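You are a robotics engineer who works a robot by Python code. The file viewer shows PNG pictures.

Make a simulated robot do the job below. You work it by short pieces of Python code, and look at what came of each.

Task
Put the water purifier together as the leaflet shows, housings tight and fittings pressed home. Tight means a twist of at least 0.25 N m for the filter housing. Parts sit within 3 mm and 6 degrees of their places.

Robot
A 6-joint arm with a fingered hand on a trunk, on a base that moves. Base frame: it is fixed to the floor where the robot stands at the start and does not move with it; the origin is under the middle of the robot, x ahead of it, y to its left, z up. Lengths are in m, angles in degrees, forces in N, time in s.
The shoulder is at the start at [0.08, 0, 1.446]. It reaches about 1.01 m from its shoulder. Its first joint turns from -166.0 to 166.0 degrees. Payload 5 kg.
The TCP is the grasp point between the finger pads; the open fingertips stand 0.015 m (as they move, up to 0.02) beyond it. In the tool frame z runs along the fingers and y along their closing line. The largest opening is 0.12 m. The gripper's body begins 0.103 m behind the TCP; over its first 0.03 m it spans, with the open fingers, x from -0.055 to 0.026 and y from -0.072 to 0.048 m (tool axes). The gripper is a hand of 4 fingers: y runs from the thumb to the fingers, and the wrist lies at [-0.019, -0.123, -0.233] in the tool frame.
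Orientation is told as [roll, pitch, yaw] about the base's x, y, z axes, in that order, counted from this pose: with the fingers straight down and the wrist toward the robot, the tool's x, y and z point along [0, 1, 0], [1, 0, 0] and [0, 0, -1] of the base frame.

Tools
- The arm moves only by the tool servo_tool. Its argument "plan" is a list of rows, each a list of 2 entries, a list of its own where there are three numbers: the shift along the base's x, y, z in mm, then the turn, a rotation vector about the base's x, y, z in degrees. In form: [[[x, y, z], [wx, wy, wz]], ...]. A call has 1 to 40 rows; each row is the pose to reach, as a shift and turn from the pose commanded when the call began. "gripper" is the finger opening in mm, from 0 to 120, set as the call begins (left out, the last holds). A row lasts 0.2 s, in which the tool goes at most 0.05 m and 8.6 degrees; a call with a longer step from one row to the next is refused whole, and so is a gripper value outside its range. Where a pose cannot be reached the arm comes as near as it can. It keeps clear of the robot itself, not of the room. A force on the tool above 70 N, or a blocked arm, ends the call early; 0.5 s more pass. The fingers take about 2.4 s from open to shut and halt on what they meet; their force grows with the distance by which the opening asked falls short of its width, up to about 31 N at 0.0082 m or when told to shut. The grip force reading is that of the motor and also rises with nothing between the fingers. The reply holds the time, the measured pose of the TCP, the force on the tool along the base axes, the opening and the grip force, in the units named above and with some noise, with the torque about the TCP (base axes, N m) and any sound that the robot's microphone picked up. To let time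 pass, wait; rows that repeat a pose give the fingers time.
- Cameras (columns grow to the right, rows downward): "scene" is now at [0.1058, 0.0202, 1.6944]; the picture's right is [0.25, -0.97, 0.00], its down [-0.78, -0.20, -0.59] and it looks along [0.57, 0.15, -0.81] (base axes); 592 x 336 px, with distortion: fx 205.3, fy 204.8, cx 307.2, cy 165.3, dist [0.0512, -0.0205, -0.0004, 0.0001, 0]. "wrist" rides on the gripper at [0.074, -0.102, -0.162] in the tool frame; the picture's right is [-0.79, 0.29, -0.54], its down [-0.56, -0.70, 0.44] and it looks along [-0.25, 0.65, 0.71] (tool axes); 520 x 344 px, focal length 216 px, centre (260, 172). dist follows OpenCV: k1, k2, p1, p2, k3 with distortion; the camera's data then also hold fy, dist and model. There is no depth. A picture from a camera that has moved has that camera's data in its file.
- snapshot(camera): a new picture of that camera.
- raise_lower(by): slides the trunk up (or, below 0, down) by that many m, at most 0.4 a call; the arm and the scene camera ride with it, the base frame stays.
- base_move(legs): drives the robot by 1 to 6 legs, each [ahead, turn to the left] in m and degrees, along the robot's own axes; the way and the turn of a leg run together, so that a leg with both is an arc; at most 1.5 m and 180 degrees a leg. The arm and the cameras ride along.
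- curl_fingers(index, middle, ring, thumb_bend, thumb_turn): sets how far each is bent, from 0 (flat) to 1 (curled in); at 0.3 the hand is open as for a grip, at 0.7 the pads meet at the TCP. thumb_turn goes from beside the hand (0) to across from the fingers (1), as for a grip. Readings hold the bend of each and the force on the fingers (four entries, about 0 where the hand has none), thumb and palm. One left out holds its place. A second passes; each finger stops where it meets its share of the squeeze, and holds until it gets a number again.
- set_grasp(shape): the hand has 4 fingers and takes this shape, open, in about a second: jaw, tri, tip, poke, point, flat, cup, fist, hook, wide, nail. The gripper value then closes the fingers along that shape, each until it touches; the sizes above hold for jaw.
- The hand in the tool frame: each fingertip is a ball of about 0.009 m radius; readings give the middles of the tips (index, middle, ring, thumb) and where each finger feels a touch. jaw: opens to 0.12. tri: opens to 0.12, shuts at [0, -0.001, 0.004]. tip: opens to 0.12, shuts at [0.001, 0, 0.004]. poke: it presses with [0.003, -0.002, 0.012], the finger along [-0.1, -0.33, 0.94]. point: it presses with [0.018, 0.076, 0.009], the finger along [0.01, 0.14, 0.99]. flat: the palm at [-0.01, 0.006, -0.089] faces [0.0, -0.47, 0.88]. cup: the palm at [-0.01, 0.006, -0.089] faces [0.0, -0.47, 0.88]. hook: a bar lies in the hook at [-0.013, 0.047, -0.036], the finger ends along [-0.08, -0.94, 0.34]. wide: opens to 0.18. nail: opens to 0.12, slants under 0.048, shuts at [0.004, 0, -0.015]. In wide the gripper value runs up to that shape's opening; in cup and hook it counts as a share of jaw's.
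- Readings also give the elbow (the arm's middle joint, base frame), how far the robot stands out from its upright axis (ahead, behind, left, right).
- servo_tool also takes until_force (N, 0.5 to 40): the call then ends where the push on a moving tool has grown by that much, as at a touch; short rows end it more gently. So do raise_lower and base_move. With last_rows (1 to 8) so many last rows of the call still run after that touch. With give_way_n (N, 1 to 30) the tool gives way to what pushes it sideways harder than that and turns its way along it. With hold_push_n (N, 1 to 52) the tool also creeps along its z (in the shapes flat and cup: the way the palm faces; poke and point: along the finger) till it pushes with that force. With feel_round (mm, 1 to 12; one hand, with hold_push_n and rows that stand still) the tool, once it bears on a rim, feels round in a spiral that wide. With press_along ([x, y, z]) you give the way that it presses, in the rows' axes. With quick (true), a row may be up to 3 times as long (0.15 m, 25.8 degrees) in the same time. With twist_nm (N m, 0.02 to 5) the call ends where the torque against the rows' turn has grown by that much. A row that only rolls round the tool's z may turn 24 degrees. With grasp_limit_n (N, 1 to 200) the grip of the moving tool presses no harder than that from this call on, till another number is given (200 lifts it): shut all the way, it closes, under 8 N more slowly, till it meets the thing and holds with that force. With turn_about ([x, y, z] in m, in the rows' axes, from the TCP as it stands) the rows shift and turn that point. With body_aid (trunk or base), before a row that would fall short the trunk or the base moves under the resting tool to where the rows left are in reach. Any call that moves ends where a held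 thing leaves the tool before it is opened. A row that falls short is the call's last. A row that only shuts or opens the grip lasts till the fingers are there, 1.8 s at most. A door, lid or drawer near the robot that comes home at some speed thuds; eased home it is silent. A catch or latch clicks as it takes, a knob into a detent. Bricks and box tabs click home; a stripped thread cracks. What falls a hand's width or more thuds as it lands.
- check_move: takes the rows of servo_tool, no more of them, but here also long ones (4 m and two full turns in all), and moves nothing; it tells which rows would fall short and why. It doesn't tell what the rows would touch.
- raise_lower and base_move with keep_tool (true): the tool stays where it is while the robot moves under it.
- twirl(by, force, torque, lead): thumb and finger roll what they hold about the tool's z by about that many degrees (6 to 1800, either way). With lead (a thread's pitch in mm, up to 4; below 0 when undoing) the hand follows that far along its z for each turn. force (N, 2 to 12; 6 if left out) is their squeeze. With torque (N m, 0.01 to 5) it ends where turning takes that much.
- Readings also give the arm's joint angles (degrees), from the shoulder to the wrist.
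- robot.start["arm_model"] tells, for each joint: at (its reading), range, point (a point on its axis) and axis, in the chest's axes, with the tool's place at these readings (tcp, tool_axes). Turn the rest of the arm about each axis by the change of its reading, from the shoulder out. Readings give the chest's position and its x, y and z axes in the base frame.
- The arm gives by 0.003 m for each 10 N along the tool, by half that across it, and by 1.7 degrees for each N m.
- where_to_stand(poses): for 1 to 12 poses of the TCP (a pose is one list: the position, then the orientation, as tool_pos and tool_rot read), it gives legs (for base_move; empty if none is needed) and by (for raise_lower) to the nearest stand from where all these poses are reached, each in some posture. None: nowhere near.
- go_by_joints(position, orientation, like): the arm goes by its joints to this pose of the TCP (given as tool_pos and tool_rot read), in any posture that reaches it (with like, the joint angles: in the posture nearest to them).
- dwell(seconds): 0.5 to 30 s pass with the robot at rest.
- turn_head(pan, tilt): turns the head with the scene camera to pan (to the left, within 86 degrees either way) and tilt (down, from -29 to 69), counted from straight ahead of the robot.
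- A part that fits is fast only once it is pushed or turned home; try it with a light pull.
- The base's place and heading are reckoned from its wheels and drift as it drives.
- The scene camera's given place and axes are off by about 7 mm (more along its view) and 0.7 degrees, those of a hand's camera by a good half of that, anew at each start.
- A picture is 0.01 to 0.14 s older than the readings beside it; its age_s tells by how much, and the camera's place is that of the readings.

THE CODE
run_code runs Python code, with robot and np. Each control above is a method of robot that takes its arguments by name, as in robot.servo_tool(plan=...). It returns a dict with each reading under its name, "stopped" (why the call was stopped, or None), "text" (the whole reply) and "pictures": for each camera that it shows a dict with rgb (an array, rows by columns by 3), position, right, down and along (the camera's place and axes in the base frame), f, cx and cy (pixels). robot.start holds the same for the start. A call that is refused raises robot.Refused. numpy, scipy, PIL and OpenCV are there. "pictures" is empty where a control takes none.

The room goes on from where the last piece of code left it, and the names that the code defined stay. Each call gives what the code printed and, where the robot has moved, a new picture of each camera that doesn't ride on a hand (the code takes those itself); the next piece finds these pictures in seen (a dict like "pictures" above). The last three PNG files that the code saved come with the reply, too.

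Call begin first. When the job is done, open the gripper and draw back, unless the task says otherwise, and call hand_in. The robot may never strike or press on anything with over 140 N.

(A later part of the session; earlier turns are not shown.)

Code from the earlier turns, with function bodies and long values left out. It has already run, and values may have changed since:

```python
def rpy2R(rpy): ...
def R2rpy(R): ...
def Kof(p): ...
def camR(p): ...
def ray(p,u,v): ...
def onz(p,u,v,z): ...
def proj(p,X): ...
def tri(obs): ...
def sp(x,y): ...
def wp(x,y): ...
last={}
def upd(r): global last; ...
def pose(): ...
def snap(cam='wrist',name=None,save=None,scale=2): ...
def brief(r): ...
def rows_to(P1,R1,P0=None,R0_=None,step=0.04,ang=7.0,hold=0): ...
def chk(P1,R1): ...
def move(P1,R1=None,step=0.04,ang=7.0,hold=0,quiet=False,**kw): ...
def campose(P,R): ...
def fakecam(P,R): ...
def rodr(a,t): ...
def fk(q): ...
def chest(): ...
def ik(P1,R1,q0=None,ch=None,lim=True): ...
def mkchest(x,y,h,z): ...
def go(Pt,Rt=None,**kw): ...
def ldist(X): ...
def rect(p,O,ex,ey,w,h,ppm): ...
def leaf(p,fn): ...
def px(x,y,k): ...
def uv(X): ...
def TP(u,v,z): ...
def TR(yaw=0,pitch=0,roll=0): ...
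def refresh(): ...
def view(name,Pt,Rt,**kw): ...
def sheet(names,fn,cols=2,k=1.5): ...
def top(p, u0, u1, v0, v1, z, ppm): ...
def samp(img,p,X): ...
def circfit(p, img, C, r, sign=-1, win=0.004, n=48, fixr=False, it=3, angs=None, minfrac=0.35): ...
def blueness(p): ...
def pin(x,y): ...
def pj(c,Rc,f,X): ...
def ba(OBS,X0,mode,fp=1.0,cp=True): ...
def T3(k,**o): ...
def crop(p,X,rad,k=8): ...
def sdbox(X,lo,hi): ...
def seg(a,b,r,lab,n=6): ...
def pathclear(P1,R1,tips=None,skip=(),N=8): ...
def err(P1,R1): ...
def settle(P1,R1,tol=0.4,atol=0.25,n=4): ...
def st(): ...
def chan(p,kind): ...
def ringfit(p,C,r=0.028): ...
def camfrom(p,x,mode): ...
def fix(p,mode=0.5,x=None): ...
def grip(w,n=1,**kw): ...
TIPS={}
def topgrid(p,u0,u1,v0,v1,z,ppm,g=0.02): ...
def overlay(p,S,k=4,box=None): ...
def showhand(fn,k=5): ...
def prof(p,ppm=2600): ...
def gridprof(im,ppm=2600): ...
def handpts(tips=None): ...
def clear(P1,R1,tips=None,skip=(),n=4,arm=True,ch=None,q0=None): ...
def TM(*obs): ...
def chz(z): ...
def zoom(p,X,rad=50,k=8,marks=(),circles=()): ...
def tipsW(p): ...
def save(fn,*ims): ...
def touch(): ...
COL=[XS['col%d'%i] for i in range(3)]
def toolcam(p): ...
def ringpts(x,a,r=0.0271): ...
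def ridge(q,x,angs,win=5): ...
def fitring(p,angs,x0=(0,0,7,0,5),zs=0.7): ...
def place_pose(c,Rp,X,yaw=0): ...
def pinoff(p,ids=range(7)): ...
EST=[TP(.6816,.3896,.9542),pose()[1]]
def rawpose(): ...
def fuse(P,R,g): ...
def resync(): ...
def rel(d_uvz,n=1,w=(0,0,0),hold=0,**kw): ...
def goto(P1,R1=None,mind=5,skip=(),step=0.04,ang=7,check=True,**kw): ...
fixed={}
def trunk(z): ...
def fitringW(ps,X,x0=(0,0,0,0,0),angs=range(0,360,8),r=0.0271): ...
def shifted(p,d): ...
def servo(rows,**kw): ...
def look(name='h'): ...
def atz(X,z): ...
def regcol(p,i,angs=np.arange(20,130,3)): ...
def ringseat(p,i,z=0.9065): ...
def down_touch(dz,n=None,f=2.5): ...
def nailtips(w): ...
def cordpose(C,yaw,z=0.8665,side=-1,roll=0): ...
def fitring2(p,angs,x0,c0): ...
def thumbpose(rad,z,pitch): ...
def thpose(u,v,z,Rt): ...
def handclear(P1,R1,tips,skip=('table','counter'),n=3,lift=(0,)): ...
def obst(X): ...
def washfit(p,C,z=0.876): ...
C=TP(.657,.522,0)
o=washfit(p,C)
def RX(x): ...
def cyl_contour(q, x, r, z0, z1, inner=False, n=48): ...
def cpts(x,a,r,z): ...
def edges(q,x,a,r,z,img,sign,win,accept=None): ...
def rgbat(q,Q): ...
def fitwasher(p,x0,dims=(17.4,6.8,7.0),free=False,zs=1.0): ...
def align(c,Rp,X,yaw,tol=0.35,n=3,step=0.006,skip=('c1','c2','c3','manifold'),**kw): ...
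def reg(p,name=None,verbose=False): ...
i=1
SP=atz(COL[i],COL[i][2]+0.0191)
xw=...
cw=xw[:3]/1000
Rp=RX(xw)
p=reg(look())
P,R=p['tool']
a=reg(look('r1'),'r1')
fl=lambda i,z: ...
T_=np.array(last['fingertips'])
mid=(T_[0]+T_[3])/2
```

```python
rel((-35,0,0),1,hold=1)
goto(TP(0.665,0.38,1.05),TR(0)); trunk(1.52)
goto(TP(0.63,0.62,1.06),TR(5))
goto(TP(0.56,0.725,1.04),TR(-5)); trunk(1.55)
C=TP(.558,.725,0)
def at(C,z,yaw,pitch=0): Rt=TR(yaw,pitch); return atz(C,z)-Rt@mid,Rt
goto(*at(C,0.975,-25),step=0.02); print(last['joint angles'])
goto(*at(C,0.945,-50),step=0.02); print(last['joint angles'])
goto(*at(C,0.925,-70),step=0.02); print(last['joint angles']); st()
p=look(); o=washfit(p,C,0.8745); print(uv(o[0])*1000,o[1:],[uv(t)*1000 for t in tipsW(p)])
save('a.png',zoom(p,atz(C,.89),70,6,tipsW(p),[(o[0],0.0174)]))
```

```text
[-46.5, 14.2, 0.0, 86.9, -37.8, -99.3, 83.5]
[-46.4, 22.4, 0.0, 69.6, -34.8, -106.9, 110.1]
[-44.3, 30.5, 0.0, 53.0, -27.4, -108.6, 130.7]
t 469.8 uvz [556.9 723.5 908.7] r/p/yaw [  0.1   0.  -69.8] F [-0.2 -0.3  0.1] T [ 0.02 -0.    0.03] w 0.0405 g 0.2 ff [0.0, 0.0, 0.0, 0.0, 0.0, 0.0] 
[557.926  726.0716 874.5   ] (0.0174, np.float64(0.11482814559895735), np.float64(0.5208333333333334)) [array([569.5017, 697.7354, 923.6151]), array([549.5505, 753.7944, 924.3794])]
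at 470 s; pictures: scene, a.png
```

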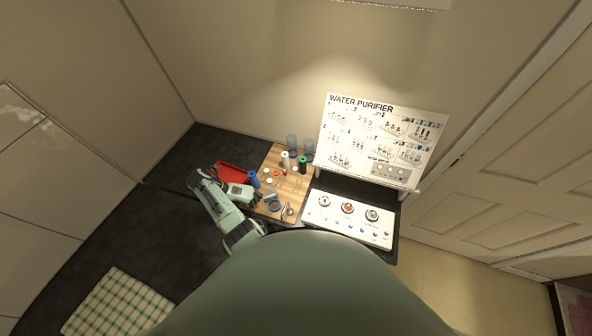

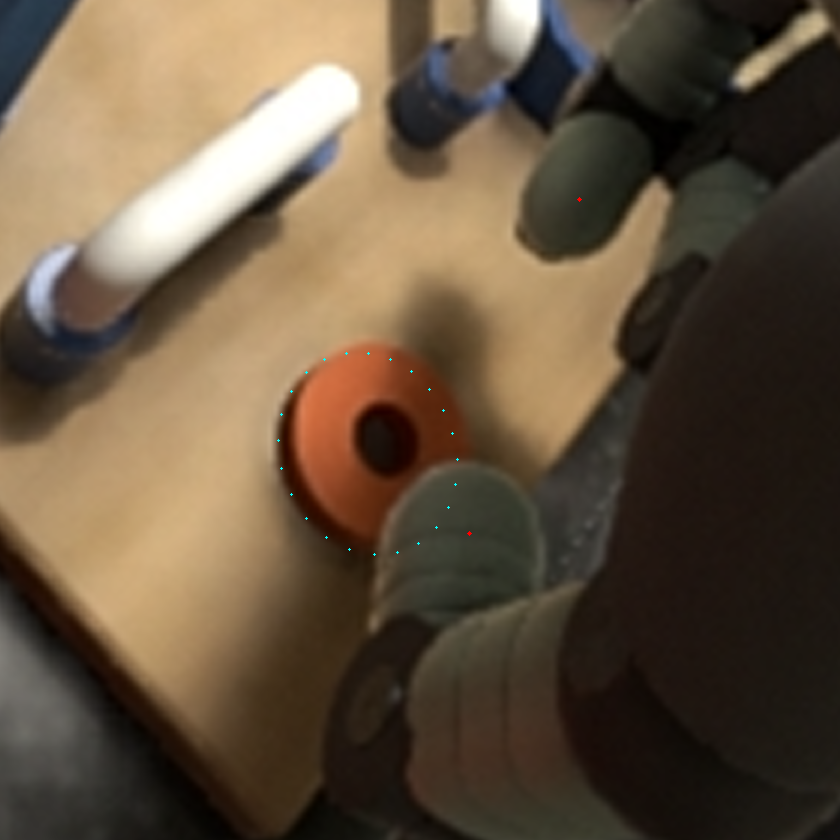

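```python
r=rel((-2.3,-1.2,-33),8,until_force=2.5,hold=1); refresh(); st(); print(touch())
p=look(); a=zoom(p,atz(C,.88),45,5,tipsW(p)); print([uv(t)*1000 for t in tipsW(p)])
assert not r['stopped']
down_touch(16,f=2.5)
r=grip(0,1,grasp_limit_n=6,hold_push_n=2); resync(); st(); print(last['fingertips'],touch())
p=look(); b=zoom(p,atz(C,.88),45,5,tipsW(p))
rel((0,0,32),5,hold=1); refresh(); st(); print(last['fingertips'],touch())
p=look(); save('a.png',a,b,zoom(p,atz(C,.91),45,5,tipsW(p)))
```

```text
t 472.4 uvz [553.5 722.8 877.1] r/p/yaw [  0.1   0.  -69.7] F [ 0.2  0.1 -0.3] T [-0.   -0.04  0.03] w 0.0405 g 0.2 ff [0.0, 0.0, 0.1, 0.1, 0.1, 0.1] 
[]
[array([566.6684, 696.6844, 891.4925]), array([546.6237, 752.7093, 892.3144])]
t 474.8 uvz [554.2 721.8 867.1] r/p/yaw [  0.2   0.  -69.8] F [-0.5  0.2  1.6] T [-0.03  0.01 -0.01] w 0.0401 g 0.1 ff [1.7, 0.0, 0.0, 0.1, 0.0, 0.1] 
['touch: [[0.0084, 0.0238, -0.0052], -, -, -]']
t 477.2 uvz [552.5 723.4 865.9] r/p/yaw [  0.2   0.1 -69.8] F [-0.5 -0.3  3.4] T [ 0.02 -0.01  0.  ] w 0.0278 g 6.3 ff [6.8, 0.1, 0.1, 0.0, 6.9, 0.0] 
[[0.004, 0.0233, -0.0147], [-0.0111, -0.002, -0.0695], [-0.0328, -0.0055, -0.0779], [0.0031, -0.0238, -0.0173]] ['touch: [[0.0069, 0.0153, -0.0133], -, -, [0.0027, -0.0161, -0.0138]]']
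t 479.2 uvz [553.6 723.1 897.2] r/p/yaw [  0.    0.  -69.8] F [-0.2 -0.2 -0.2] T [ 0.01 -0.02 -0.02] w 0.0275 g 6.2 ff [5.2, 0.0, 0.0, 0.0, 5.0, 0.0] 
[[0.0039, 0.0215, -0.015], [-0.0111, -0.002, -0.0695], [-0.0328, -0.0055, -0.0779], [0.0031, -0.0238, -0.0173]] ['touch: [[0.0062, 0.0163, -0.013], -, -, [0.0032, -0.0175, -0.0125]]']
at 479 s; pictures: scene, a.png
```

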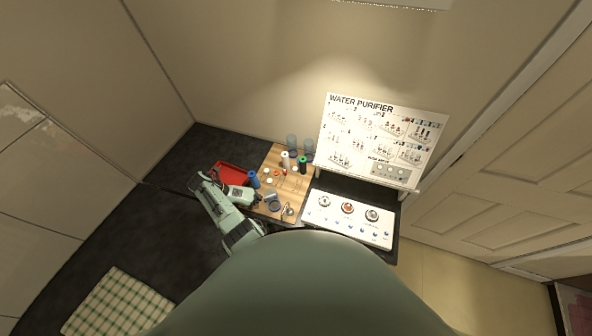

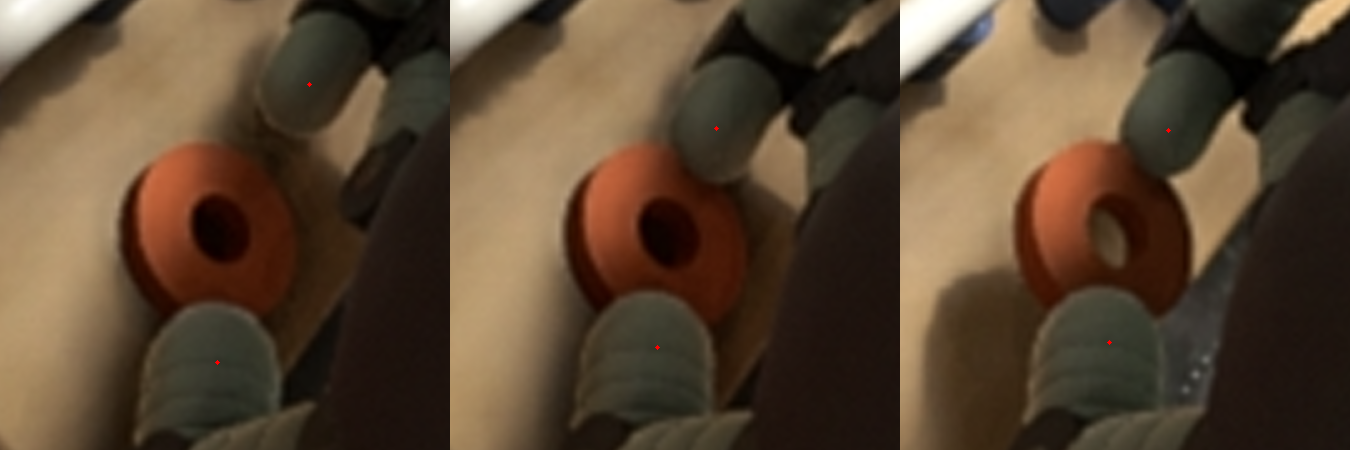

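```python
goto(*at(C,0.945,-50),step=0.015,mind=0); goto(*at(C,0.975,-25),step=0.02); goto(TP(0.56,0.725,1.04),TR(-5),step=0.025)
trunk(1.50); goto(TP(0.63,0.62,1.06),TR(0),step=0.03); goto(TP(0.66,0.42,1.05),TR(-5),step=0.03); trunk(1.43)
goto(TP(0.64,0.225,0.985),TR(-5),step=0.03)
goto(TP(0.635,0.225,0.945),TR(-5),step=0.03); st(); print(touch())
def washer_on(i):
    global cw,Rp,SP
    p=look('wg'); xw,im=fitwasher(p,[3,-1,-6,0,0],dims=(17.02,6.64,7.28),zs=4)
    cw=xw[:3]/1000; Rp=RX(xw); SP=atz(COL[i],COL[i][2]+0.0191)
    rel((0,0,15),1)
    align(cw,Rp,atz(COL[i],0.962),-5,n=1,step=0.02)
    p=align(cw,Rp,atz(COL[i],SP[2]+0.008),-5); st()
    return im,zoom(p,SP,32,12,[],[(SP,0.006),(COL[i],0.0201)])
i=2; save('a.png',*washer_on(i))
```

```text
t 496.8 uvz [636.3 224.9 946.7] r/p/yaw [ 0.1  0.  -5.3] F [-0.1  0.  -0.2] T [-0.02  0.02 -0.04] w 0.0271 g 6.3 ff [4.8, 0.1, 0.1, 0.0, 4.9, 0.0] 
['touch: [[0.0057, 0.0159, -0.0121], -, -, [0.0032, -0.0176, -0.0125]]']
washer [ 4.4   1.05 -4.43 -0.88 -0.92 17.02  6.64  7.28] sd [0.34 0.66 0.93 0.85 1.05 0.02 0.02 0.02] [42, 9] 0.09862832520721845
 off [-0.35  1.71 -1.99]
 off [0.74 0.03 0.58]
 off [ 0.75 -0.44  0.96]
 off [-1.23  0.57  1.1 ]
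t 503.1 uvz [682.5 164.5 942.4] r/p/yaw [ 1.   0.8 -5.1] F [ 0.1 -0.1 -0.2] T [-0.04 -0.03 -0.01] w 0.0261 g 6.4 ff [6.4, 0.0, 0.1, 0.1, 5.8, 0.0]
at 503 s; pictures: scene, a.png
```

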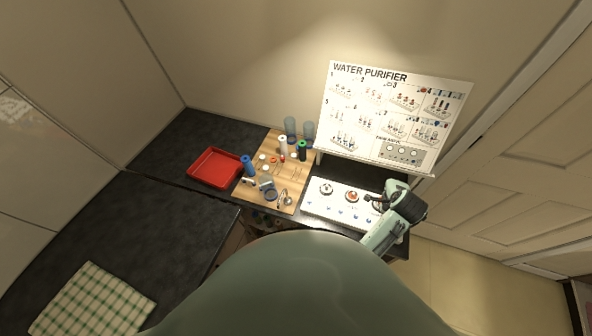

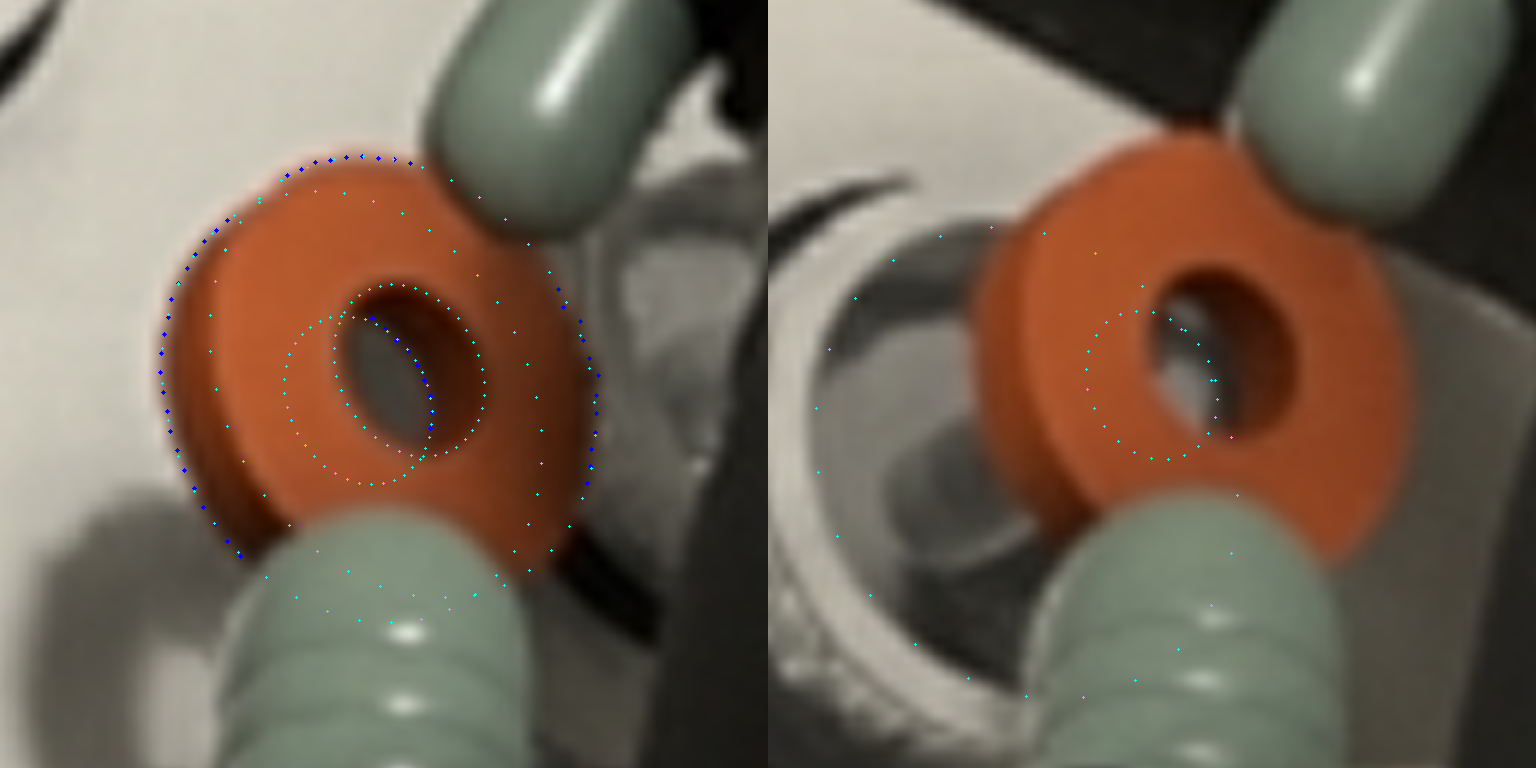

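```python
def align(c,Rp,X,yaw,tol=0.45,n=4,step=0.006,skip=('c1','c2','c3','manifold'),move=True,**kw):
    if move: Pt,Rt=place_pose(c,Rp,X,yaw); goto(Pt,Rt,step=step,skip=skip,**kw)
    for k in range(n):
        p=reg(look()); P,R=p['tool']; d=uv(P+R@c-X)*1000; print(' off',d.round(2))
        if np.hypot(d[0],d[1])<tol or k==n-1: break
        g=0.9 if np.hypot(d[0],d[1])>2 else 0.6
        rel((-g*d[0],-g*d[1],0),1,hold=1); refresh()
    return p
p=align(cw,Rp,atz(COL[i],SP[2]+0.008),-5,move=False)
r=down_touch(20,14,f=2); p=reg(look()); P,R=p['tool']; print(uv(P+R@cw-SP)*1000)
save('a.png',zoom(p,SP,35,10,[],[(SP,0.006),(COL[i],0.0201)]))
```

```text
off [-1.2   0.55  1.12]
 off [ 0.21 -0.05  1.21]
t 507.4 uvz [683.6 165.1 929.2] r/p/yaw [ 0.9  0.8 -5.1] F [ 1.6 -0.5 -0.4] T [0.01 0.03 0.01] w 0.0255 g 5.8 ff [5.8, 0.1, 0.0, 0.0, 5.2, 0.0] 
['touch: [[0.0082, 0.016, -0.0086], -, -, [0.0027, -0.017, -0.008]]']
[ 0.7343  0.1621 -4.1118]
at 507 s; pictures: scene, a.png
```

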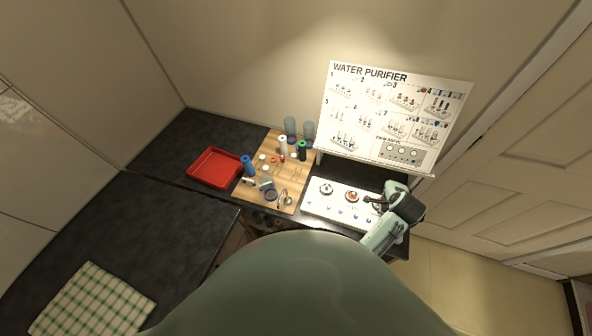

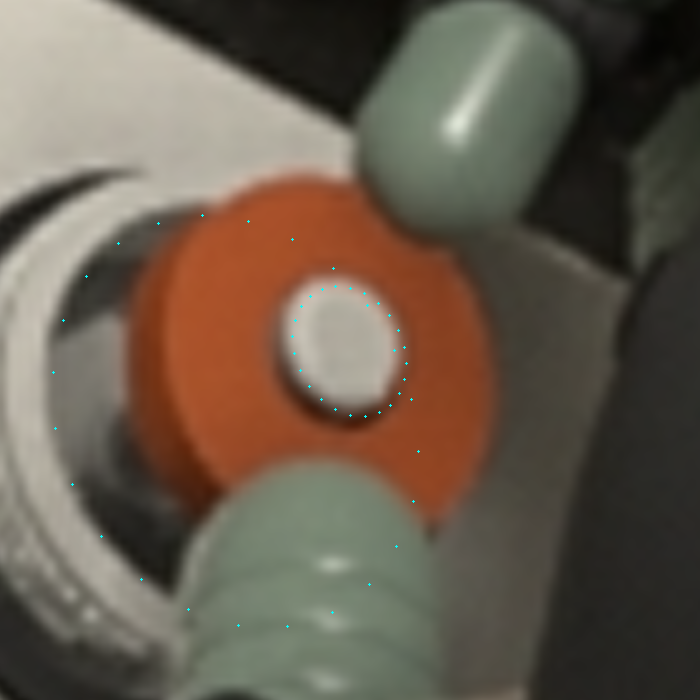

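```python
rel((0.8,0,-5),4,until_force=3); grip(42); refresh(); st(); rel((0,0,30),3,hold=1)
goto(TP(0.675,0.11,0.965),TR(-10),step=0.03); a=reg(look('r1'),'r1')
save('a.png',zoom(a,COL[2],40,9,[],[(fl(2,.910),.017)]))
def tiptips(w):
    t=TIPS['tip',36].copy(); t[0]=[.0005,w/2000+.009,.005]; t[3]=[0,-w/2000-.0095,.0035]; return t
for yaw in range(-60,91,15):
    print(yaw,handclear(TP(.763,.685,.887),TR(yaw),tiptips(42),n=4,lift=(0,.02,.05)))
```

```text
t 510.6 uvz [683.4 164.6 924.1] r/p/yaw [ 1.   0.8 -5. ] F [-0.2 -0.  -0. ] T [-0.03 -0.03  0.01] w 0.0412 g 0.0 ff [0.0, 0.0, 0.0, 0.1, 0.0, 0.1] 
-60 [(-8, 'white', 'f0'), (-2, 'capA', 'thumb'), (-2, 'red', 'f1'), (24, 'capB', 'thumb')]
-45 [(-13, 'white', 'f0'), (-2, 'red', 'f2'), (5, 'capA', 'thumb'), (16, 'capB', 'thumb')]
-30 [(-8, 'white', 'f0'), (-2, 'red', 'f2'), (9, 'capB', 'thumb'), (14, 'capA', 'thumb')]
-15 [(-7, 'white', 'f1'), (-2, 'red', 'f2'), (4, 'capB', 'thumb'), (22, 'capA', 'thumb')]
0 [(-18, 'white', 'f2'), (-3, 'red', 'f2'), (4, 'capB', 'thumb'), (29, 'capA', 'thumb')]
15 [(-22, 'white', 'palm'), (-3, 'red', 'f2'), (8, 'capB', 'thumb'), (34, 'capA', 'f0')]
30 [(-20, 'white', 'palm'), (0, 'red', 'f2'), (15, 'capB', 'thumb'), (26, 'capA', 'f0')]
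45 [(-12, 'white', 'palm'), (9, 'red', 'f2'), (18, 'capA', 'f0'), (23, 'capB', 'thumb')]
60 [(-7, 'white', 'palm'), (7, 'red', 'thumb'), (10, 'capA', 'f0'), (31, 'capB', 'thumb')]
75 [(-3, 'red', 'thumb'), (-3, 'white', 'palm'), (3, 'capA', 'f0'), (29, 'leaflet', 'wrist')]
90 [(-11, 'red', 'thumb'), (-2, 'capA', 'f0'), (-2, 'white', 'palm'), (32, 'leaflet', 'wrist')]
at 513 s; pictures: scene, a.png
```

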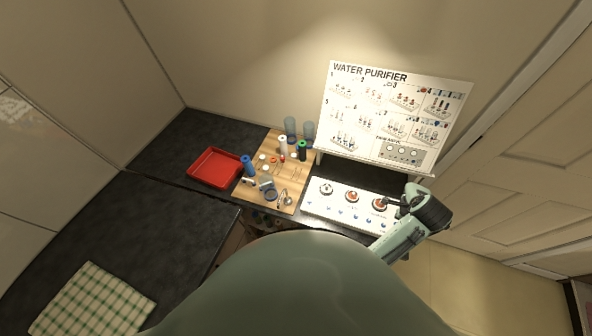

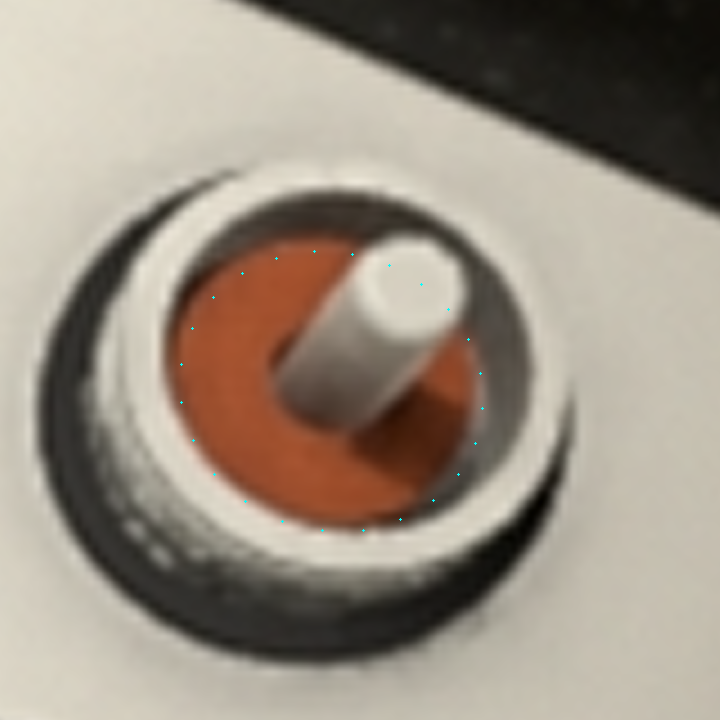

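```python
for yaw in [10,20,30]:
  for roll in [-12,-18,-24]:
    for pitch in [0]:
        Rt=TR(yaw,pitch,roll); P1=TP(.763,.685,.8835)-Rt@[0,0,.004]
        print(yaw,roll,handclear(P1,Rt,tiptips(42),n=4,lift=(0,.02,.05)),clear(P1,Rt,tiptips(42),skip=['table'],n=1,ch=chz(1.47))[1])
```

```text
10 -12 [(-13, 'white', 'f2'), (5, 'capB', 'thumb'), (6, 'red', 'f2'), (20, 'blue', 'cam')] [-24.  24.   0.  73. -30. -72.  32.]
10 -18 [(-8, 'white', 'f2'), (5, 'capB', 'thumb'), (11, 'red', 'f2'), (17, 'blue', 'cam')] [-26.  26.   0.  69. -35. -74.  33.]
10 -24 [(-2, 'white', 'f2'), (4, 'capB', 'thumb'), (15, 'blue', 'palm'), (16, 'red', 'f2')] [-28.  29.   0.  64. -40. -76.  34.]
20 -12 [(-7, 'white', 'f2'), (7, 'red', 'f2'), (9, 'capB', 'thumb'), (19, 'blue', 'cam')] [-22.  22.   0.  77. -24. -68.  21.]
20 -18 [(-1, 'white', 'f2'), (8, 'capB', 'thumb'), (12, 'blue', 'cam'), (12, 'red', 'f2')] [-25.  23.   0.  74. -30. -70.  22.]
20 -24 [(4, 'white', 'f2'), (6, 'capB', 'thumb'), (11, 'blue', 'palm'), (17, 'red', 'f2')] [-27.  25.   0.  70. -36. -71.  23.]
30 -12 [(-1, 'white', 'f2'), (9, 'red', 'f2'), (13, 'capB', 'thumb'), (23, 'blue', 'cam')] [-20.  20.   0.  80. -17. -65.   8.]
30 -18 [(5, 'white', 'f2'), (11, 'capB', 'thumb'), (14, 'red', 'f2'), (15, 'blue', 'cam')] [-23.  21.   0.  78. -24. -65.  10.]
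30 -24 [(9, 'capB', 'thumb'), (10, 'blue', 'palm'), (10, 'white', 'f2'), (18, 'red', 'f2')] [-25.  22.   0.  75. -31. -66.  12.]
at 513 s; pictures: none, as the robot has not moved
```

```python
res=[]
for nm,w,k in [('closed-thumb',4,3),('closed-index',4,0),('open-index',50,0),('open-index',90,0)]:
    T_=tiptips(w)
    for yaw in range(-45,76,15):
        for pitch in ([-20,-10] if k==3 else [8,16,25]):
            for roll in [0,-10,-20,-30]:
                Rt=TR(yaw,pitch,roll); P1=TP(.763,.685,.889)-Rt@T_[k]
                c=handclear(P1,Rt,T_,n=3,lift=(0,.03)); res.append((c[0][0],nm,w,yaw,pitch,roll,c))
for r_ in sorted(res,reverse=True)[:12]: print(r_)
res=[]
for yaw in range(25,61,5):
    for roll in [-15,-20,-25]:
        Rt=TR(yaw,0,roll); P1=TP(.763,.685,.8835)-Rt@[0,0,.004]; c=handclear(P1,Rt,tiptips(42),n=3,lift=(0,.03)); res.append((c[0][0],yaw,roll,c))
for r_ in sorted(res,reverse=True)[:6]: print(r_)
```

```text
(17, 'open-index', 90, 30, 25, -30, [(17, 'capA', 'f0'), (17, 'u2m', 'thumb'), (18, 'white', 'f2')])
(16, 'open-index', 90, 75, 25, -30, [(16, 'white', 'f2'), (18, 'capA', 'f0'), (20, 'blue', 'palm')])
(16, 'open-index', 90, 60, 25, -30, [(16, 'blue', 'palm'), (16, 'capA', 'f0'), (21, 'white', 'f2')])
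(16, 'open-index', 90, 45, 25, -30, [(16, 'capA', 'f0'), (17, 'blue', 'palm'), (17, 'u2b', 'thumb')])
(16, 'open-index', 50, 30, 25, -30, [(16, 'capA', 'f0'), (16, 'white', 'f2'), (23, 'blue', 'palm')])
(16, 'closed-index', 4, 30, 16, -30, [(16, 'white', 'f2'), (17, 'capA', 'f0'), (20, 'blue', 'palm')])
(15, 'open-index', 90, 15, 25, -30, [(15, 'blue', 'thumb'), (17, 'white', 'f2'), (20, 'capA', 'f0')])
(15, 'open-index', 50, -45, 8, -20, [(15, 'capA', 'thumb'), (15, 'white', 'f0'), (19, 'red', 'f2')])
(15, 'open-index', 50, -45, 8, -30, [(15, 'capA', 'thumb'), (18, 'white', 'f0'), (20, 'capB', 'thumb')])
(15, 'closed-index', 4, 30, 25, -30, [(15, 'capA', 'f0'), (16, 'white', 'f2'), (23, 'capB', 'thumb')])
(14, 'open-index', 90, 0, 16, -10, [(14, 'red', 'f2'), (14, 'white', 'palm'), (16, 'blue', 'thumb')])
(14, 'open-index', 50, 60, 25, -30, [(14, 'blue', 'palm'), (14, 'capA', 'f0'), (18, 'red', 'thumb')])
(13, 45, -25, [(13, 'capA', 'f0'), (14, 'blue', 'palm'), (16, 'capB', 'thumb')])
(12, 40, -25, [(12, 'blue', 'palm'), (13, 'capB', 'thumb'), (15, 'capA', 'f0')])
(11, 50, -20, [(11, 'white', 'f2'), (12, 'capA', 'f0'), (15, 'red', 'thumb')])
(11, 45, -20, [(11, 'white', 'f2'), (14, 'capA', 'f0'), (18, 'capB', 'thumb')])
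(10, 50, -25, [(10, 'capA', 'f0'), (15, 'red', 'thumb'), (16, 'blue', 'palm')])
(10, 40, -20, [(10, 'white', 'f2'), (15, 'capB', 'thumb'), (17, 'capA', 'f0')])
at 513 s; pictures: none, as the robot has not moved
```

```python
goto(TP(0.66,0.25,1.0),TR(0)); upd(robot.set_grasp(shape='tip')); grip(70); refresh(); ix=np.array(last['fingertips'][0])
best=None
for yaw in [5,15,25]:
  for pitch in [16,22]:
    for roll in [-12,-20,-26]:
        Rt=TR(yaw,pitch,roll); c=min(handclear(TP(u,v,.889)-Rt@ix,Rt,None,n=1,lift=(0,.04,.1))[0] for u,v in [(.763,.685),(.785,.705),(.81,.728),(.835,.75)])
        if best is None or c[0]>best[0][0]: best=(c,yaw,pitch,roll)
print(best); Rd=TR(*best[1:])
for u,v,z in [(.763,.685,.889),(.835,.75,.889),(.763,.685,1.03)]: print(clear(TP(u,v,z)-Rd@ix,Rd,skip=['table'],n=2,ch=chz(1.47)))
goto(TP(0.665,0.42,1.06),TR(0)); trunk(1.48)
goto(TP(0.70,0.64,1.07),TR(10,5,-5))
goto(TP(.763,.69,1.03)-Rd@ix,Rd)
goto(TP(.763,.685,.915)-Rd@ix,Rd,step=0.02); st()
p=look(); o=washfit(p,TP(.763,.685,0),0.8745); print(uv(o[0])*1000,o[1:],[uv(t)*1000 for t in tipsW(p)])
save('a.png',zoom(p,TP(.763,.685,.89),70,6,tipsW(p),[(o[0],0.0174)]))
```

```text
((14, 'white', 'f2'), 15, 16, -26)
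([(14, 'white', 'f2'), (16, 'blue', 'thumb')], array([-27.,  31.,   0.,  67., -30., -89.,  18.]))
([(16, 'capA', 'thumb'), (44, 'capB', 'thumb')], array([-26.,  59.,   0.,  12., -33., -65.,  32.]))
([(50, 'white', 'f0'), (78, 'hC', 'thumb')], array([ -27.,   35.,    0.,   83.,  -31., -107.,    7.]))
t 528.3 uvz [723.3 676.4 928.2] r/p/yaw [-25.8  15.8  15.1] F [-0.1 -0.1 -0.2] T [ 0.05 -0.01 -0.01] w 0.0692 g 0.0 ff [0.0, 0.0, 0.0, 0.0, 0.0, 0.1] 
[764.5908 680.5373 874.5   ] (0.0174, np.float64(0.14850616746417758), np.float64(0.5833333333333334)) [array([764.4066, 685.3923, 912.1614]), array([682.3711, 662.9241, 938.0752])]
at 528 s; pictures: scene, a.png
```

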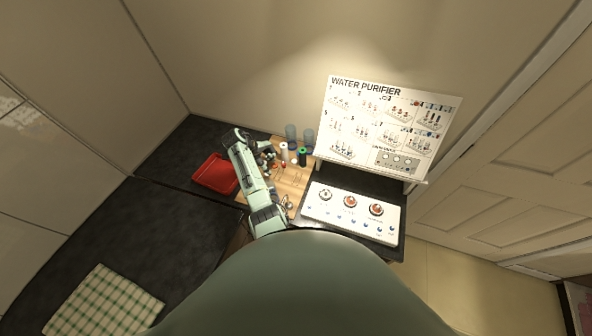

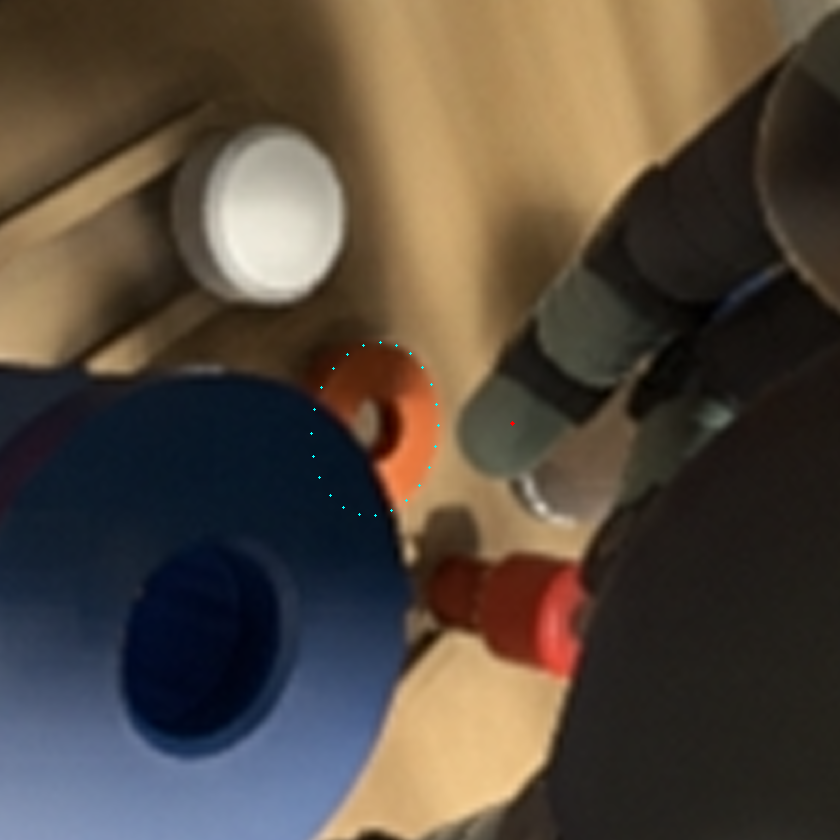

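```python
trunk(1.44); p=look(); t=uv(tipsW(p)[0])*1000; print(t)
rel((763-t[0],684.8-t[1],897-t[2]),4,hold=1,until_force=3); refresh()
down_touch(14,10,f=2); p=look(); print([uv(t)*1000 for t in tipsW(p)]); a=zoom(p,TP(.763,.685,.885),50,5,tipsW(p))
r=rel((30,27,-0.3),10,until_force=6,hold=1); refresh(); st(); print(touch())
p=look(); save('a.png',a,zoom(p,TP(.79,.71,.885),50,5,tipsW(p)))
```

```text
[765.3885 686.4651 912.3267]
t 534.4 uvz [722.7 675.5 903.6] r/p/yaw [-25.8  15.8  15.1] F [-0.5  0.2  0.4] T [ 0.01  0.02 -0.02] w 0.0692 g 0.0 ff [0.2, 0.1, 0.1, 0.0, 0.1, 0.1] 
[]
[array([763.406 , 684.5302, 887.9728]), array([681.3582, 662.008 , 913.8006])]
t 537.5 uvz [751.2 703.4 904.2] r/p/yaw [-25.9  15.6  15.3] F [-0.   0.2  2.4] T [ 0.01 -0.08 -0.02] w 0.0697 g 0.0 ff [3.3, 0.1, 0.1, 0.1, 0.0, 0.0] 
['touch: [[0.0052, 0.051, 0.0098], -, -, -]']
at 538 s; pictures: scene, a.png
```

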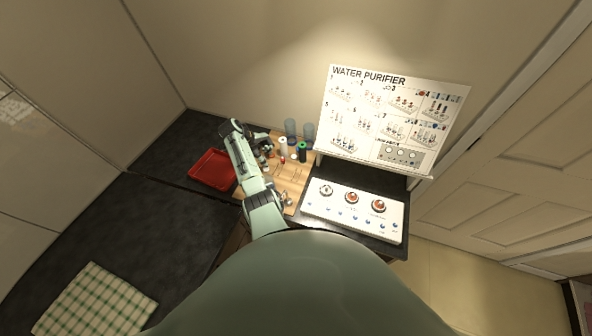

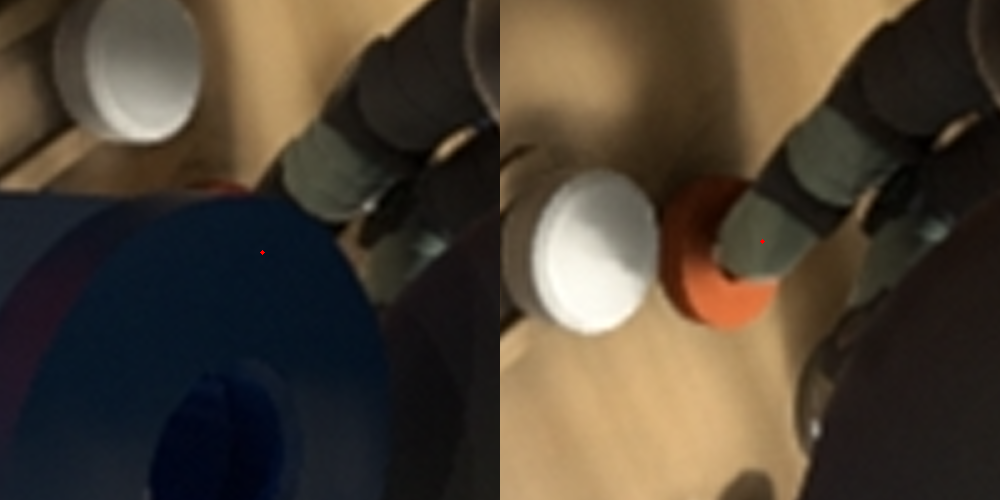

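```python
r=rel((42,38,0.3),14,until_force=6,hold=1); refresh(); st(); print(touch())
rel((0,0,8),2); rel((-5,0,60),3,hold=1); refresh()
goto(TP(0.83,0.75,0.985),TR(-10,0,-4),step=0.03)
upd(robot.set_grasp(shape='nail')); grip(42); refresh(); T_=np.array(last['fingertips']); mid=(T_[0]+T_[3])/2
trunk(1.39)
C=TP(.835,.75,0)
goto(*at(C,0.925,-20),step=0.025); st()
p=look(); o=washfit(p,C,0.8745); print(uv(o[0])*1000,o[1:],[uv(t)*1000 for t in tipsW(p)])
save('a.png',zoom(p,atz(C,.89),70,6,tipsW(p),[(o[0],0.0174)]))
```

```text
t 541.2 uvz [793.3 741.4 903.7] r/p/yaw [-25.9  15.8  15.2] F [-0.2  0.1  0.1] T [ 0.01 -0.01 -0.01] w 0.0689 g 0.0 ff [0.2, 0.0, 0.0, 0.0, 0.0, 0.0] 
[]
t 552.8 uvz [835.7 748.6 910.8] r/p/yaw [  0.    0.  -19.8] F [ 0.3  0.1 -0.3] T [0.   0.02 0.02] w 0.0419 g 0.1 ff [0.1, 0.1, 0.1, 0.1, 0.1, 0.0] 
[832.1575 747.7308 874.5   ] (0.0174, np.float64(0.522729999294435), np.float64(0.7708333333333334)) [array([865.3151, 740.579 , 925.8078]), array([805.8703, 761.1548, 926.4638])]
at 553 s; pictures: scene, a.png
```

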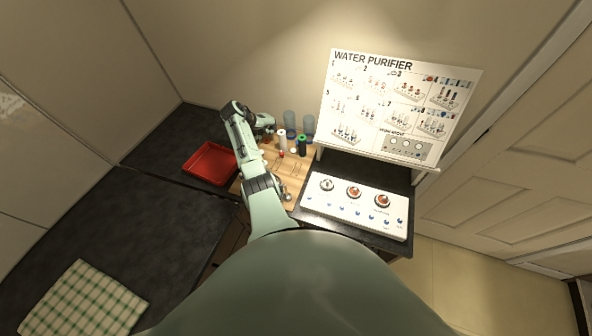

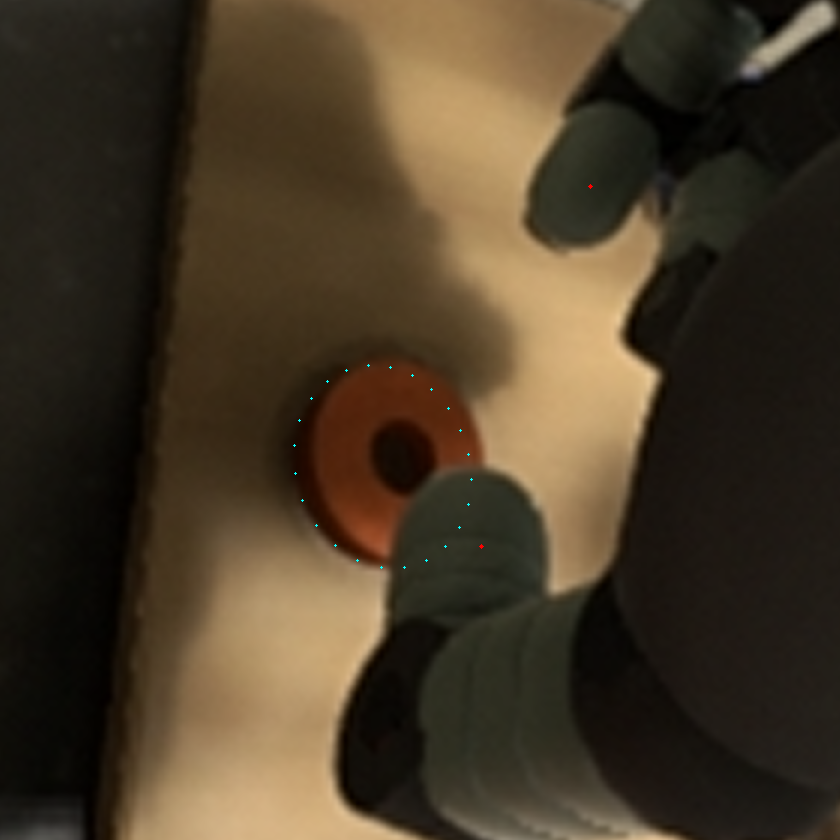

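```python
r=rel((-2.6,-3.9,-34),8,until_force=2.5,hold=1); refresh(); assert not r['stopped']
down_touch(16,f=2.5)
r=grip(0,1,grasp_limit_n=6,hold_push_n=2); resync(); st(); print(last['fingertips'],touch())
rel((0,0,32),5,hold=1); refresh(); st(); print(last['fingertips'],touch()); assert last['width']>0.02
goto(atz(EST[0],1.045),step=0.025,mind=0)
goto(TP(0.72,0.66,1.06),TR(-5),step=0.03); trunk(1.44)
goto(TP(0.66,0.42,1.045),TR(-5),step=0.03)
goto(TP(0.64,0.34,0.985),TR(-5),step=0.03)
goto(TP(0.635,0.335,0.945),TR(-5),step=0.03); st(); print(touch())
i=0; save('a.png',*washer_on(i))
```

```text
t 557.5 uvz [832.7 743.7 866. ] r/p/yaw [  0.1   0.  -19.8] F [-0.5 -0.2  0.5] T [-0.01 -0.03  0.04] w 0.0423 g 0.0 ff [0.7, 0.1, 0.0, 0.0, 0.0, 0.0] 
['touch: [[0.006, 0.0258, -0.0049], -, -, -]']
t 560.1 uvz [832.6 743.9 866. ] r/p/yaw [  0.1   0.  -19.8] F [-0.1 -0.2  2.5] T [-0.01 -0.01 -0.02] w 0.0256 g 5.8 ff [6.8, 0.1, 0.1, 0.0, 7.0, 0.0] 
[[0.0039, 0.022, -0.0148], [-0.0109, -0.003, -0.0695], [-0.0328, -0.0052, -0.0772], [0.0033, -0.024, -0.0165]] ['touch: [[0.0042, 0.0145, -0.0123], -, -, [0.0017, -0.0162, -0.0109]]']
t 562.1 uvz [831.1 742.3 898.9] r/p/yaw [  0.    0.  -19.8] F [-0.2 -0.  -0.1] T [-0.01 -0.03 -0.03] w 0.0251 g 5.8 ff [6.6, 0.0, 0.0, 0.1, 6.4, 0.0] 
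[[0.0037, 0.0215, -0.0139], [-0.0109, -0.003, -0.0695], [-0.0328, -0.0052, -0.0772], [0.0031, -0.0242, -0.0165]] ['touch: [[0.0035, 0.0155, -0.0112], -, -, [0.0024, -0.0163, -0.0112]]']
t 574.2 uvz [633.6 336.4 945.1] r/p/yaw [ 0.  -0.1 -5.2] F [-0.1 -0.4  0.4] T [0.01 0.03 0.01] w 0.0234 g 6.1 ff [6.4, 0.0, 0.0, 0.1, 6.7, 0.1] 
['touch: [[-0.0004, 0.0136, -0.0089], -, -, [0.0001, -0.018, -0.0059]]']
washer [ 2.31 -0.98 -2.26 -9.2  -3.02 17.02  6.65  7.28] sd [0.25 0.39 0.6  1.08 1.19 0.02 0.02 0.02] [47, 15] 0.09951395473592636
 off [ 2.37 -0.3   0.3 ]
 off [-0.18 -0.27 -0.09]
t 578.4 uvz [678.4 387.  943.7] r/p/yaw [ 3.3  9.  -4.6] F [0.1 0.  0. ] T [-0.04  0.01 -0.03] w 0.0236 g 5.9 ff [7.3, 0.1, 0.0, 0.0, 7.4, 0.0]
at 578 s; pictures: scene, a.png
```

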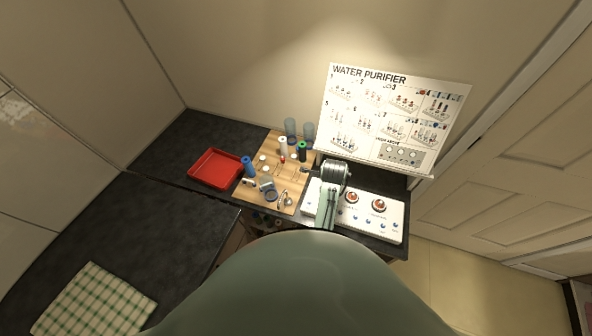

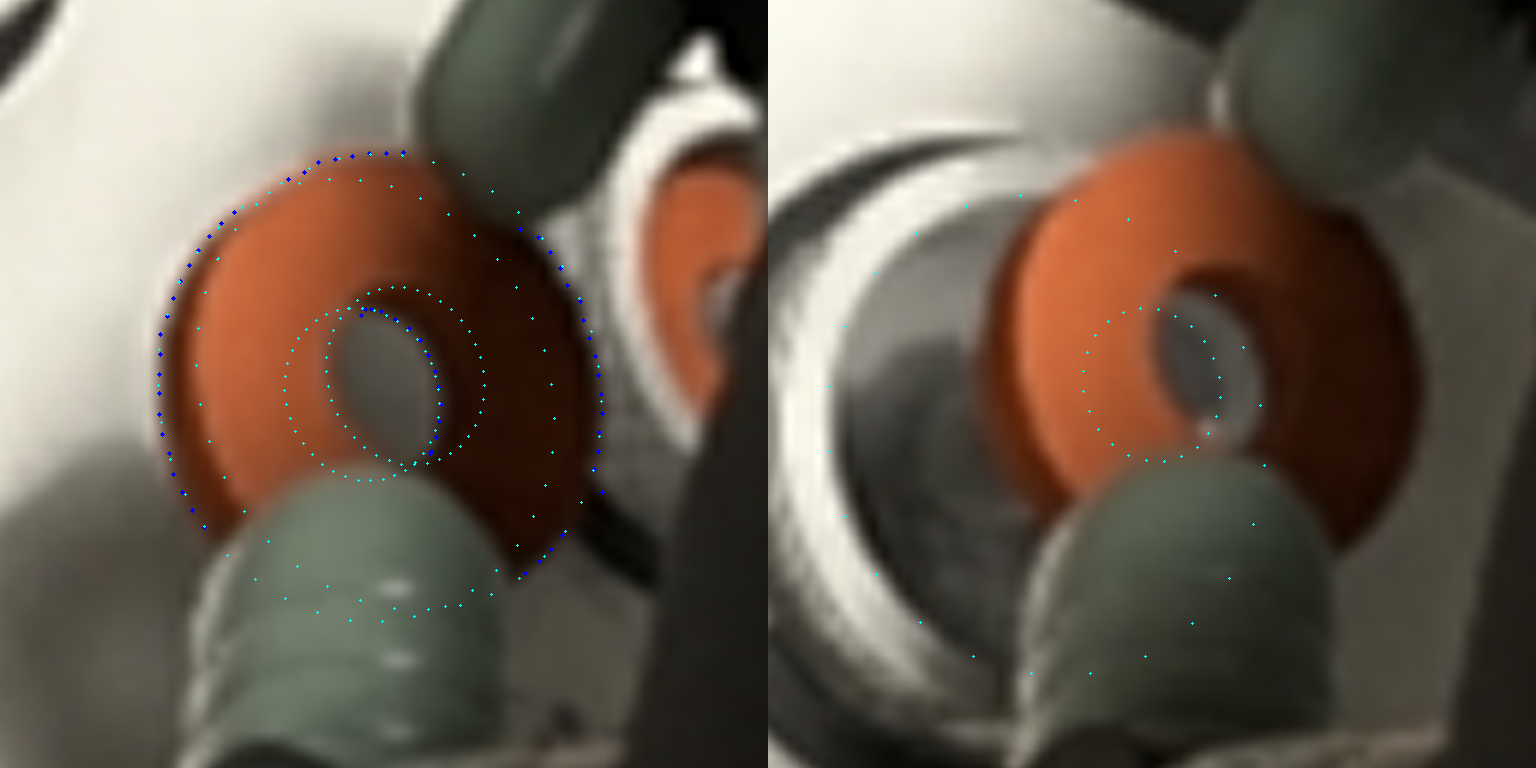

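```python
r=down_touch(18,12,f=2.5); p=reg(look()); P,R=p['tool']; print(uv(P+R@cw-SP)*1000)
save('a.png',zoom(p,SP,35,10,[],[(SP,0.006),(COL[i],0.0201)]))
```

```text
t 581.3 uvz [678.4 387.9 932.4] r/p/yaw [ 3.3  9.  -4.6] F [ 0.7 -0.  -0.1] T [ 0.01 -0.01  0.02] w 0.0238 g 6.0 ff [7.2, 0.0, 0.1, 0.0, 7.0, 0.0] 
['touch: [[0.0005, 0.016, -0.0081], -, -, [-0.0015, -0.0171, -0.007]]']
[-0.8052 -0.435  -3.5381]
at 581 s; pictures: scene, a.png
```

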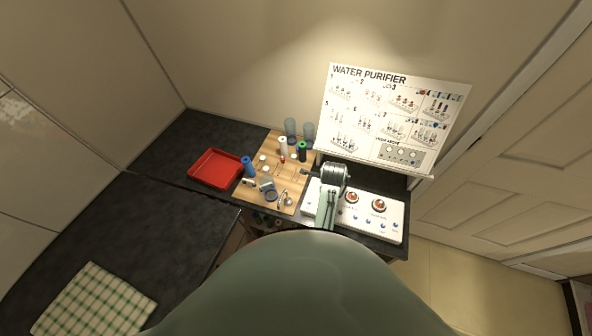

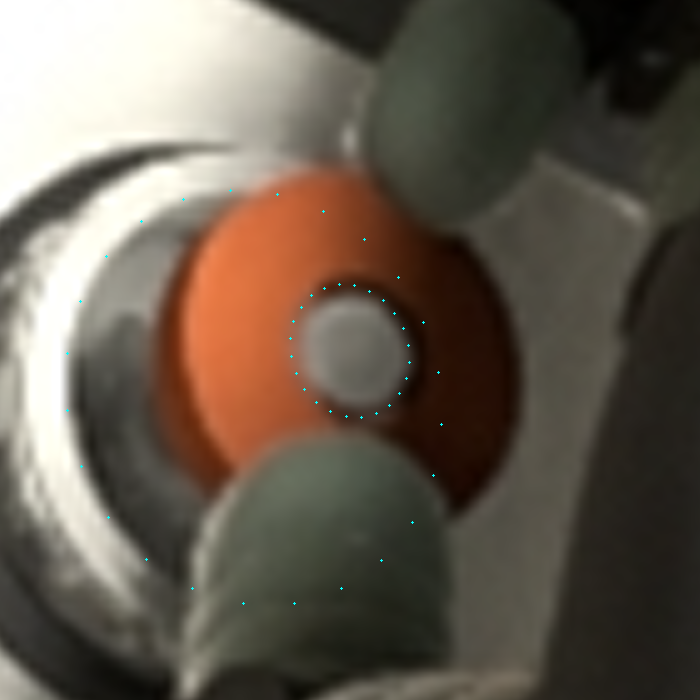

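```python
rel((0.3,0,-4),3,until_force=3); grip(42); refresh(); st()
rel((0,0,12),2); goto(TP(0.665,0.36,0.975),TR(-5),step=0.02,mind=0)
goto(TP(0.665,0.30,0.98),TR(0),step=0.03); a=reg(look('r1'),'r1')
goto(TP(0.665,0.16,0.99),TR(10),step=0.03); b=reg(look('r2'),'r2')
for p,i in [(a,0),(b,0),(b,1)]:
    for z in [.909,.912]:
        o=circfit(p,chan(p,'orange'),fl(i,z),0.017,win=0.003,angs=np.arange(-70,80,4),fixr=True); print(i,z,uv(o[0]-COL[i])*1000,o[2:])
save('a.png',zoom(a,COL[0],40,6),zoom(b,COL[0],40,6),zoom(b,COL[1],40,6))
goto(TP(0.64,0.25,1.03),TR(0))
for sh in ['tri','jaw']:
    upd(robot.set_grasp(shape=sh))
    for w in [75,58,48,38]:
        grip(w); refresh(); TIPS[sh,w]=np.array(last['fingertips']); print(sh,w,last['width'],last['fingertips'])
```

```text
t 584.5 uvz [679. 388. 928.] r/p/yaw [ 3.3  9.  -4.6] F [ 0.4 -0.5  0.2] T [ 0.01  0.01 -0.04] w 0.0421 g 0.0 ff [0.0, 0.1, 0.0, 0.1, 0.0, 0.0] 
0 0.909 [  0.4223   0.2203 -10.5385] (np.float64(0.10242070388798499), np.float64(0.6052631578947368))
0 0.912 [-1.5707 -0.0223 -7.5385] (np.float64(0.09002332886930142), np.float64(0.6052631578947368))
0 0.909 [  2.5817   4.1146 -10.5385] (np.float64(0.36541149036696874), np.float64(0.631578947368421))
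0 0.912 [ 0.7593  2.026  -7.5385] (np.float64(0.4037673773133535), np.float64(0.6578947368421053))
1 0.909 [  0.9274   0.8772 -10.0672] (np.float64(0.22398325042876505), np.float64(0.7105263157894737))
1 0.912 [ 2.7685  1.64   -7.0672] (np.float64(0.24906829463100522), np.float64(0.631578947368421))
tri 75 0.0757 [[0.0109, 0.0461, 0.005], [-0.0115, 0.0467, 0.0046], [-0.0333, -0.008, -0.0646], [0.0002, -0.047, 0.0039]]
tri 58 0.0575 [[0.0108, 0.0375, 0.0049], [-0.0104, 0.0382, 0.0055], [-0.0327, -0.0076, -0.0645], [-0.0001, -0.039, 0.0041]]
tri 48 0.048 [[0.0105, 0.0335, 0.0051], [-0.0101, 0.0332, 0.0054], [-0.0322, -0.0078, -0.0655], [-0.0003, -0.034, 0.0031]]
tri 38 0.0372 [[0.0109, 0.0284, 0.0047], [-0.0125, 0.0287, 0.0044], [-0.0331, -0.0081, -0.0657], [-0.0003, -0.0288, 0.0027]]
jaw 75 0.0749 [[0.0077, 0.0468, 0.0044], [-0.0134, 0.0468, 0.0049], [-0.0353, 0.0467, -0.0006], [0.0003, -0.0469, 0.0024]]
jaw 58 0.0577 [[0.0082, 0.0379, 0.0046], [-0.0142, 0.0381, 0.0054], [-0.0358, 0.039, 0.0001], [0.0, -0.0392, 0.0036]]
jaw 48 0.0482 [[0.0075, 0.0324, 0.0057], [-0.0133, 0.0331, 0.0052], [-0.0373, 0.0337, 0.0009], [0.0, -0.0337, 0.0042]]
jaw 38 0.0379 [[0.0065, 0.028, 0.0049], [-0.0141, 0.028, 0.0052], [-0.0361, 0.0289, 0.0003], [-0.0004, -0.0304, 0.0048]]
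at 609 s; pictures: scene, a.png
```

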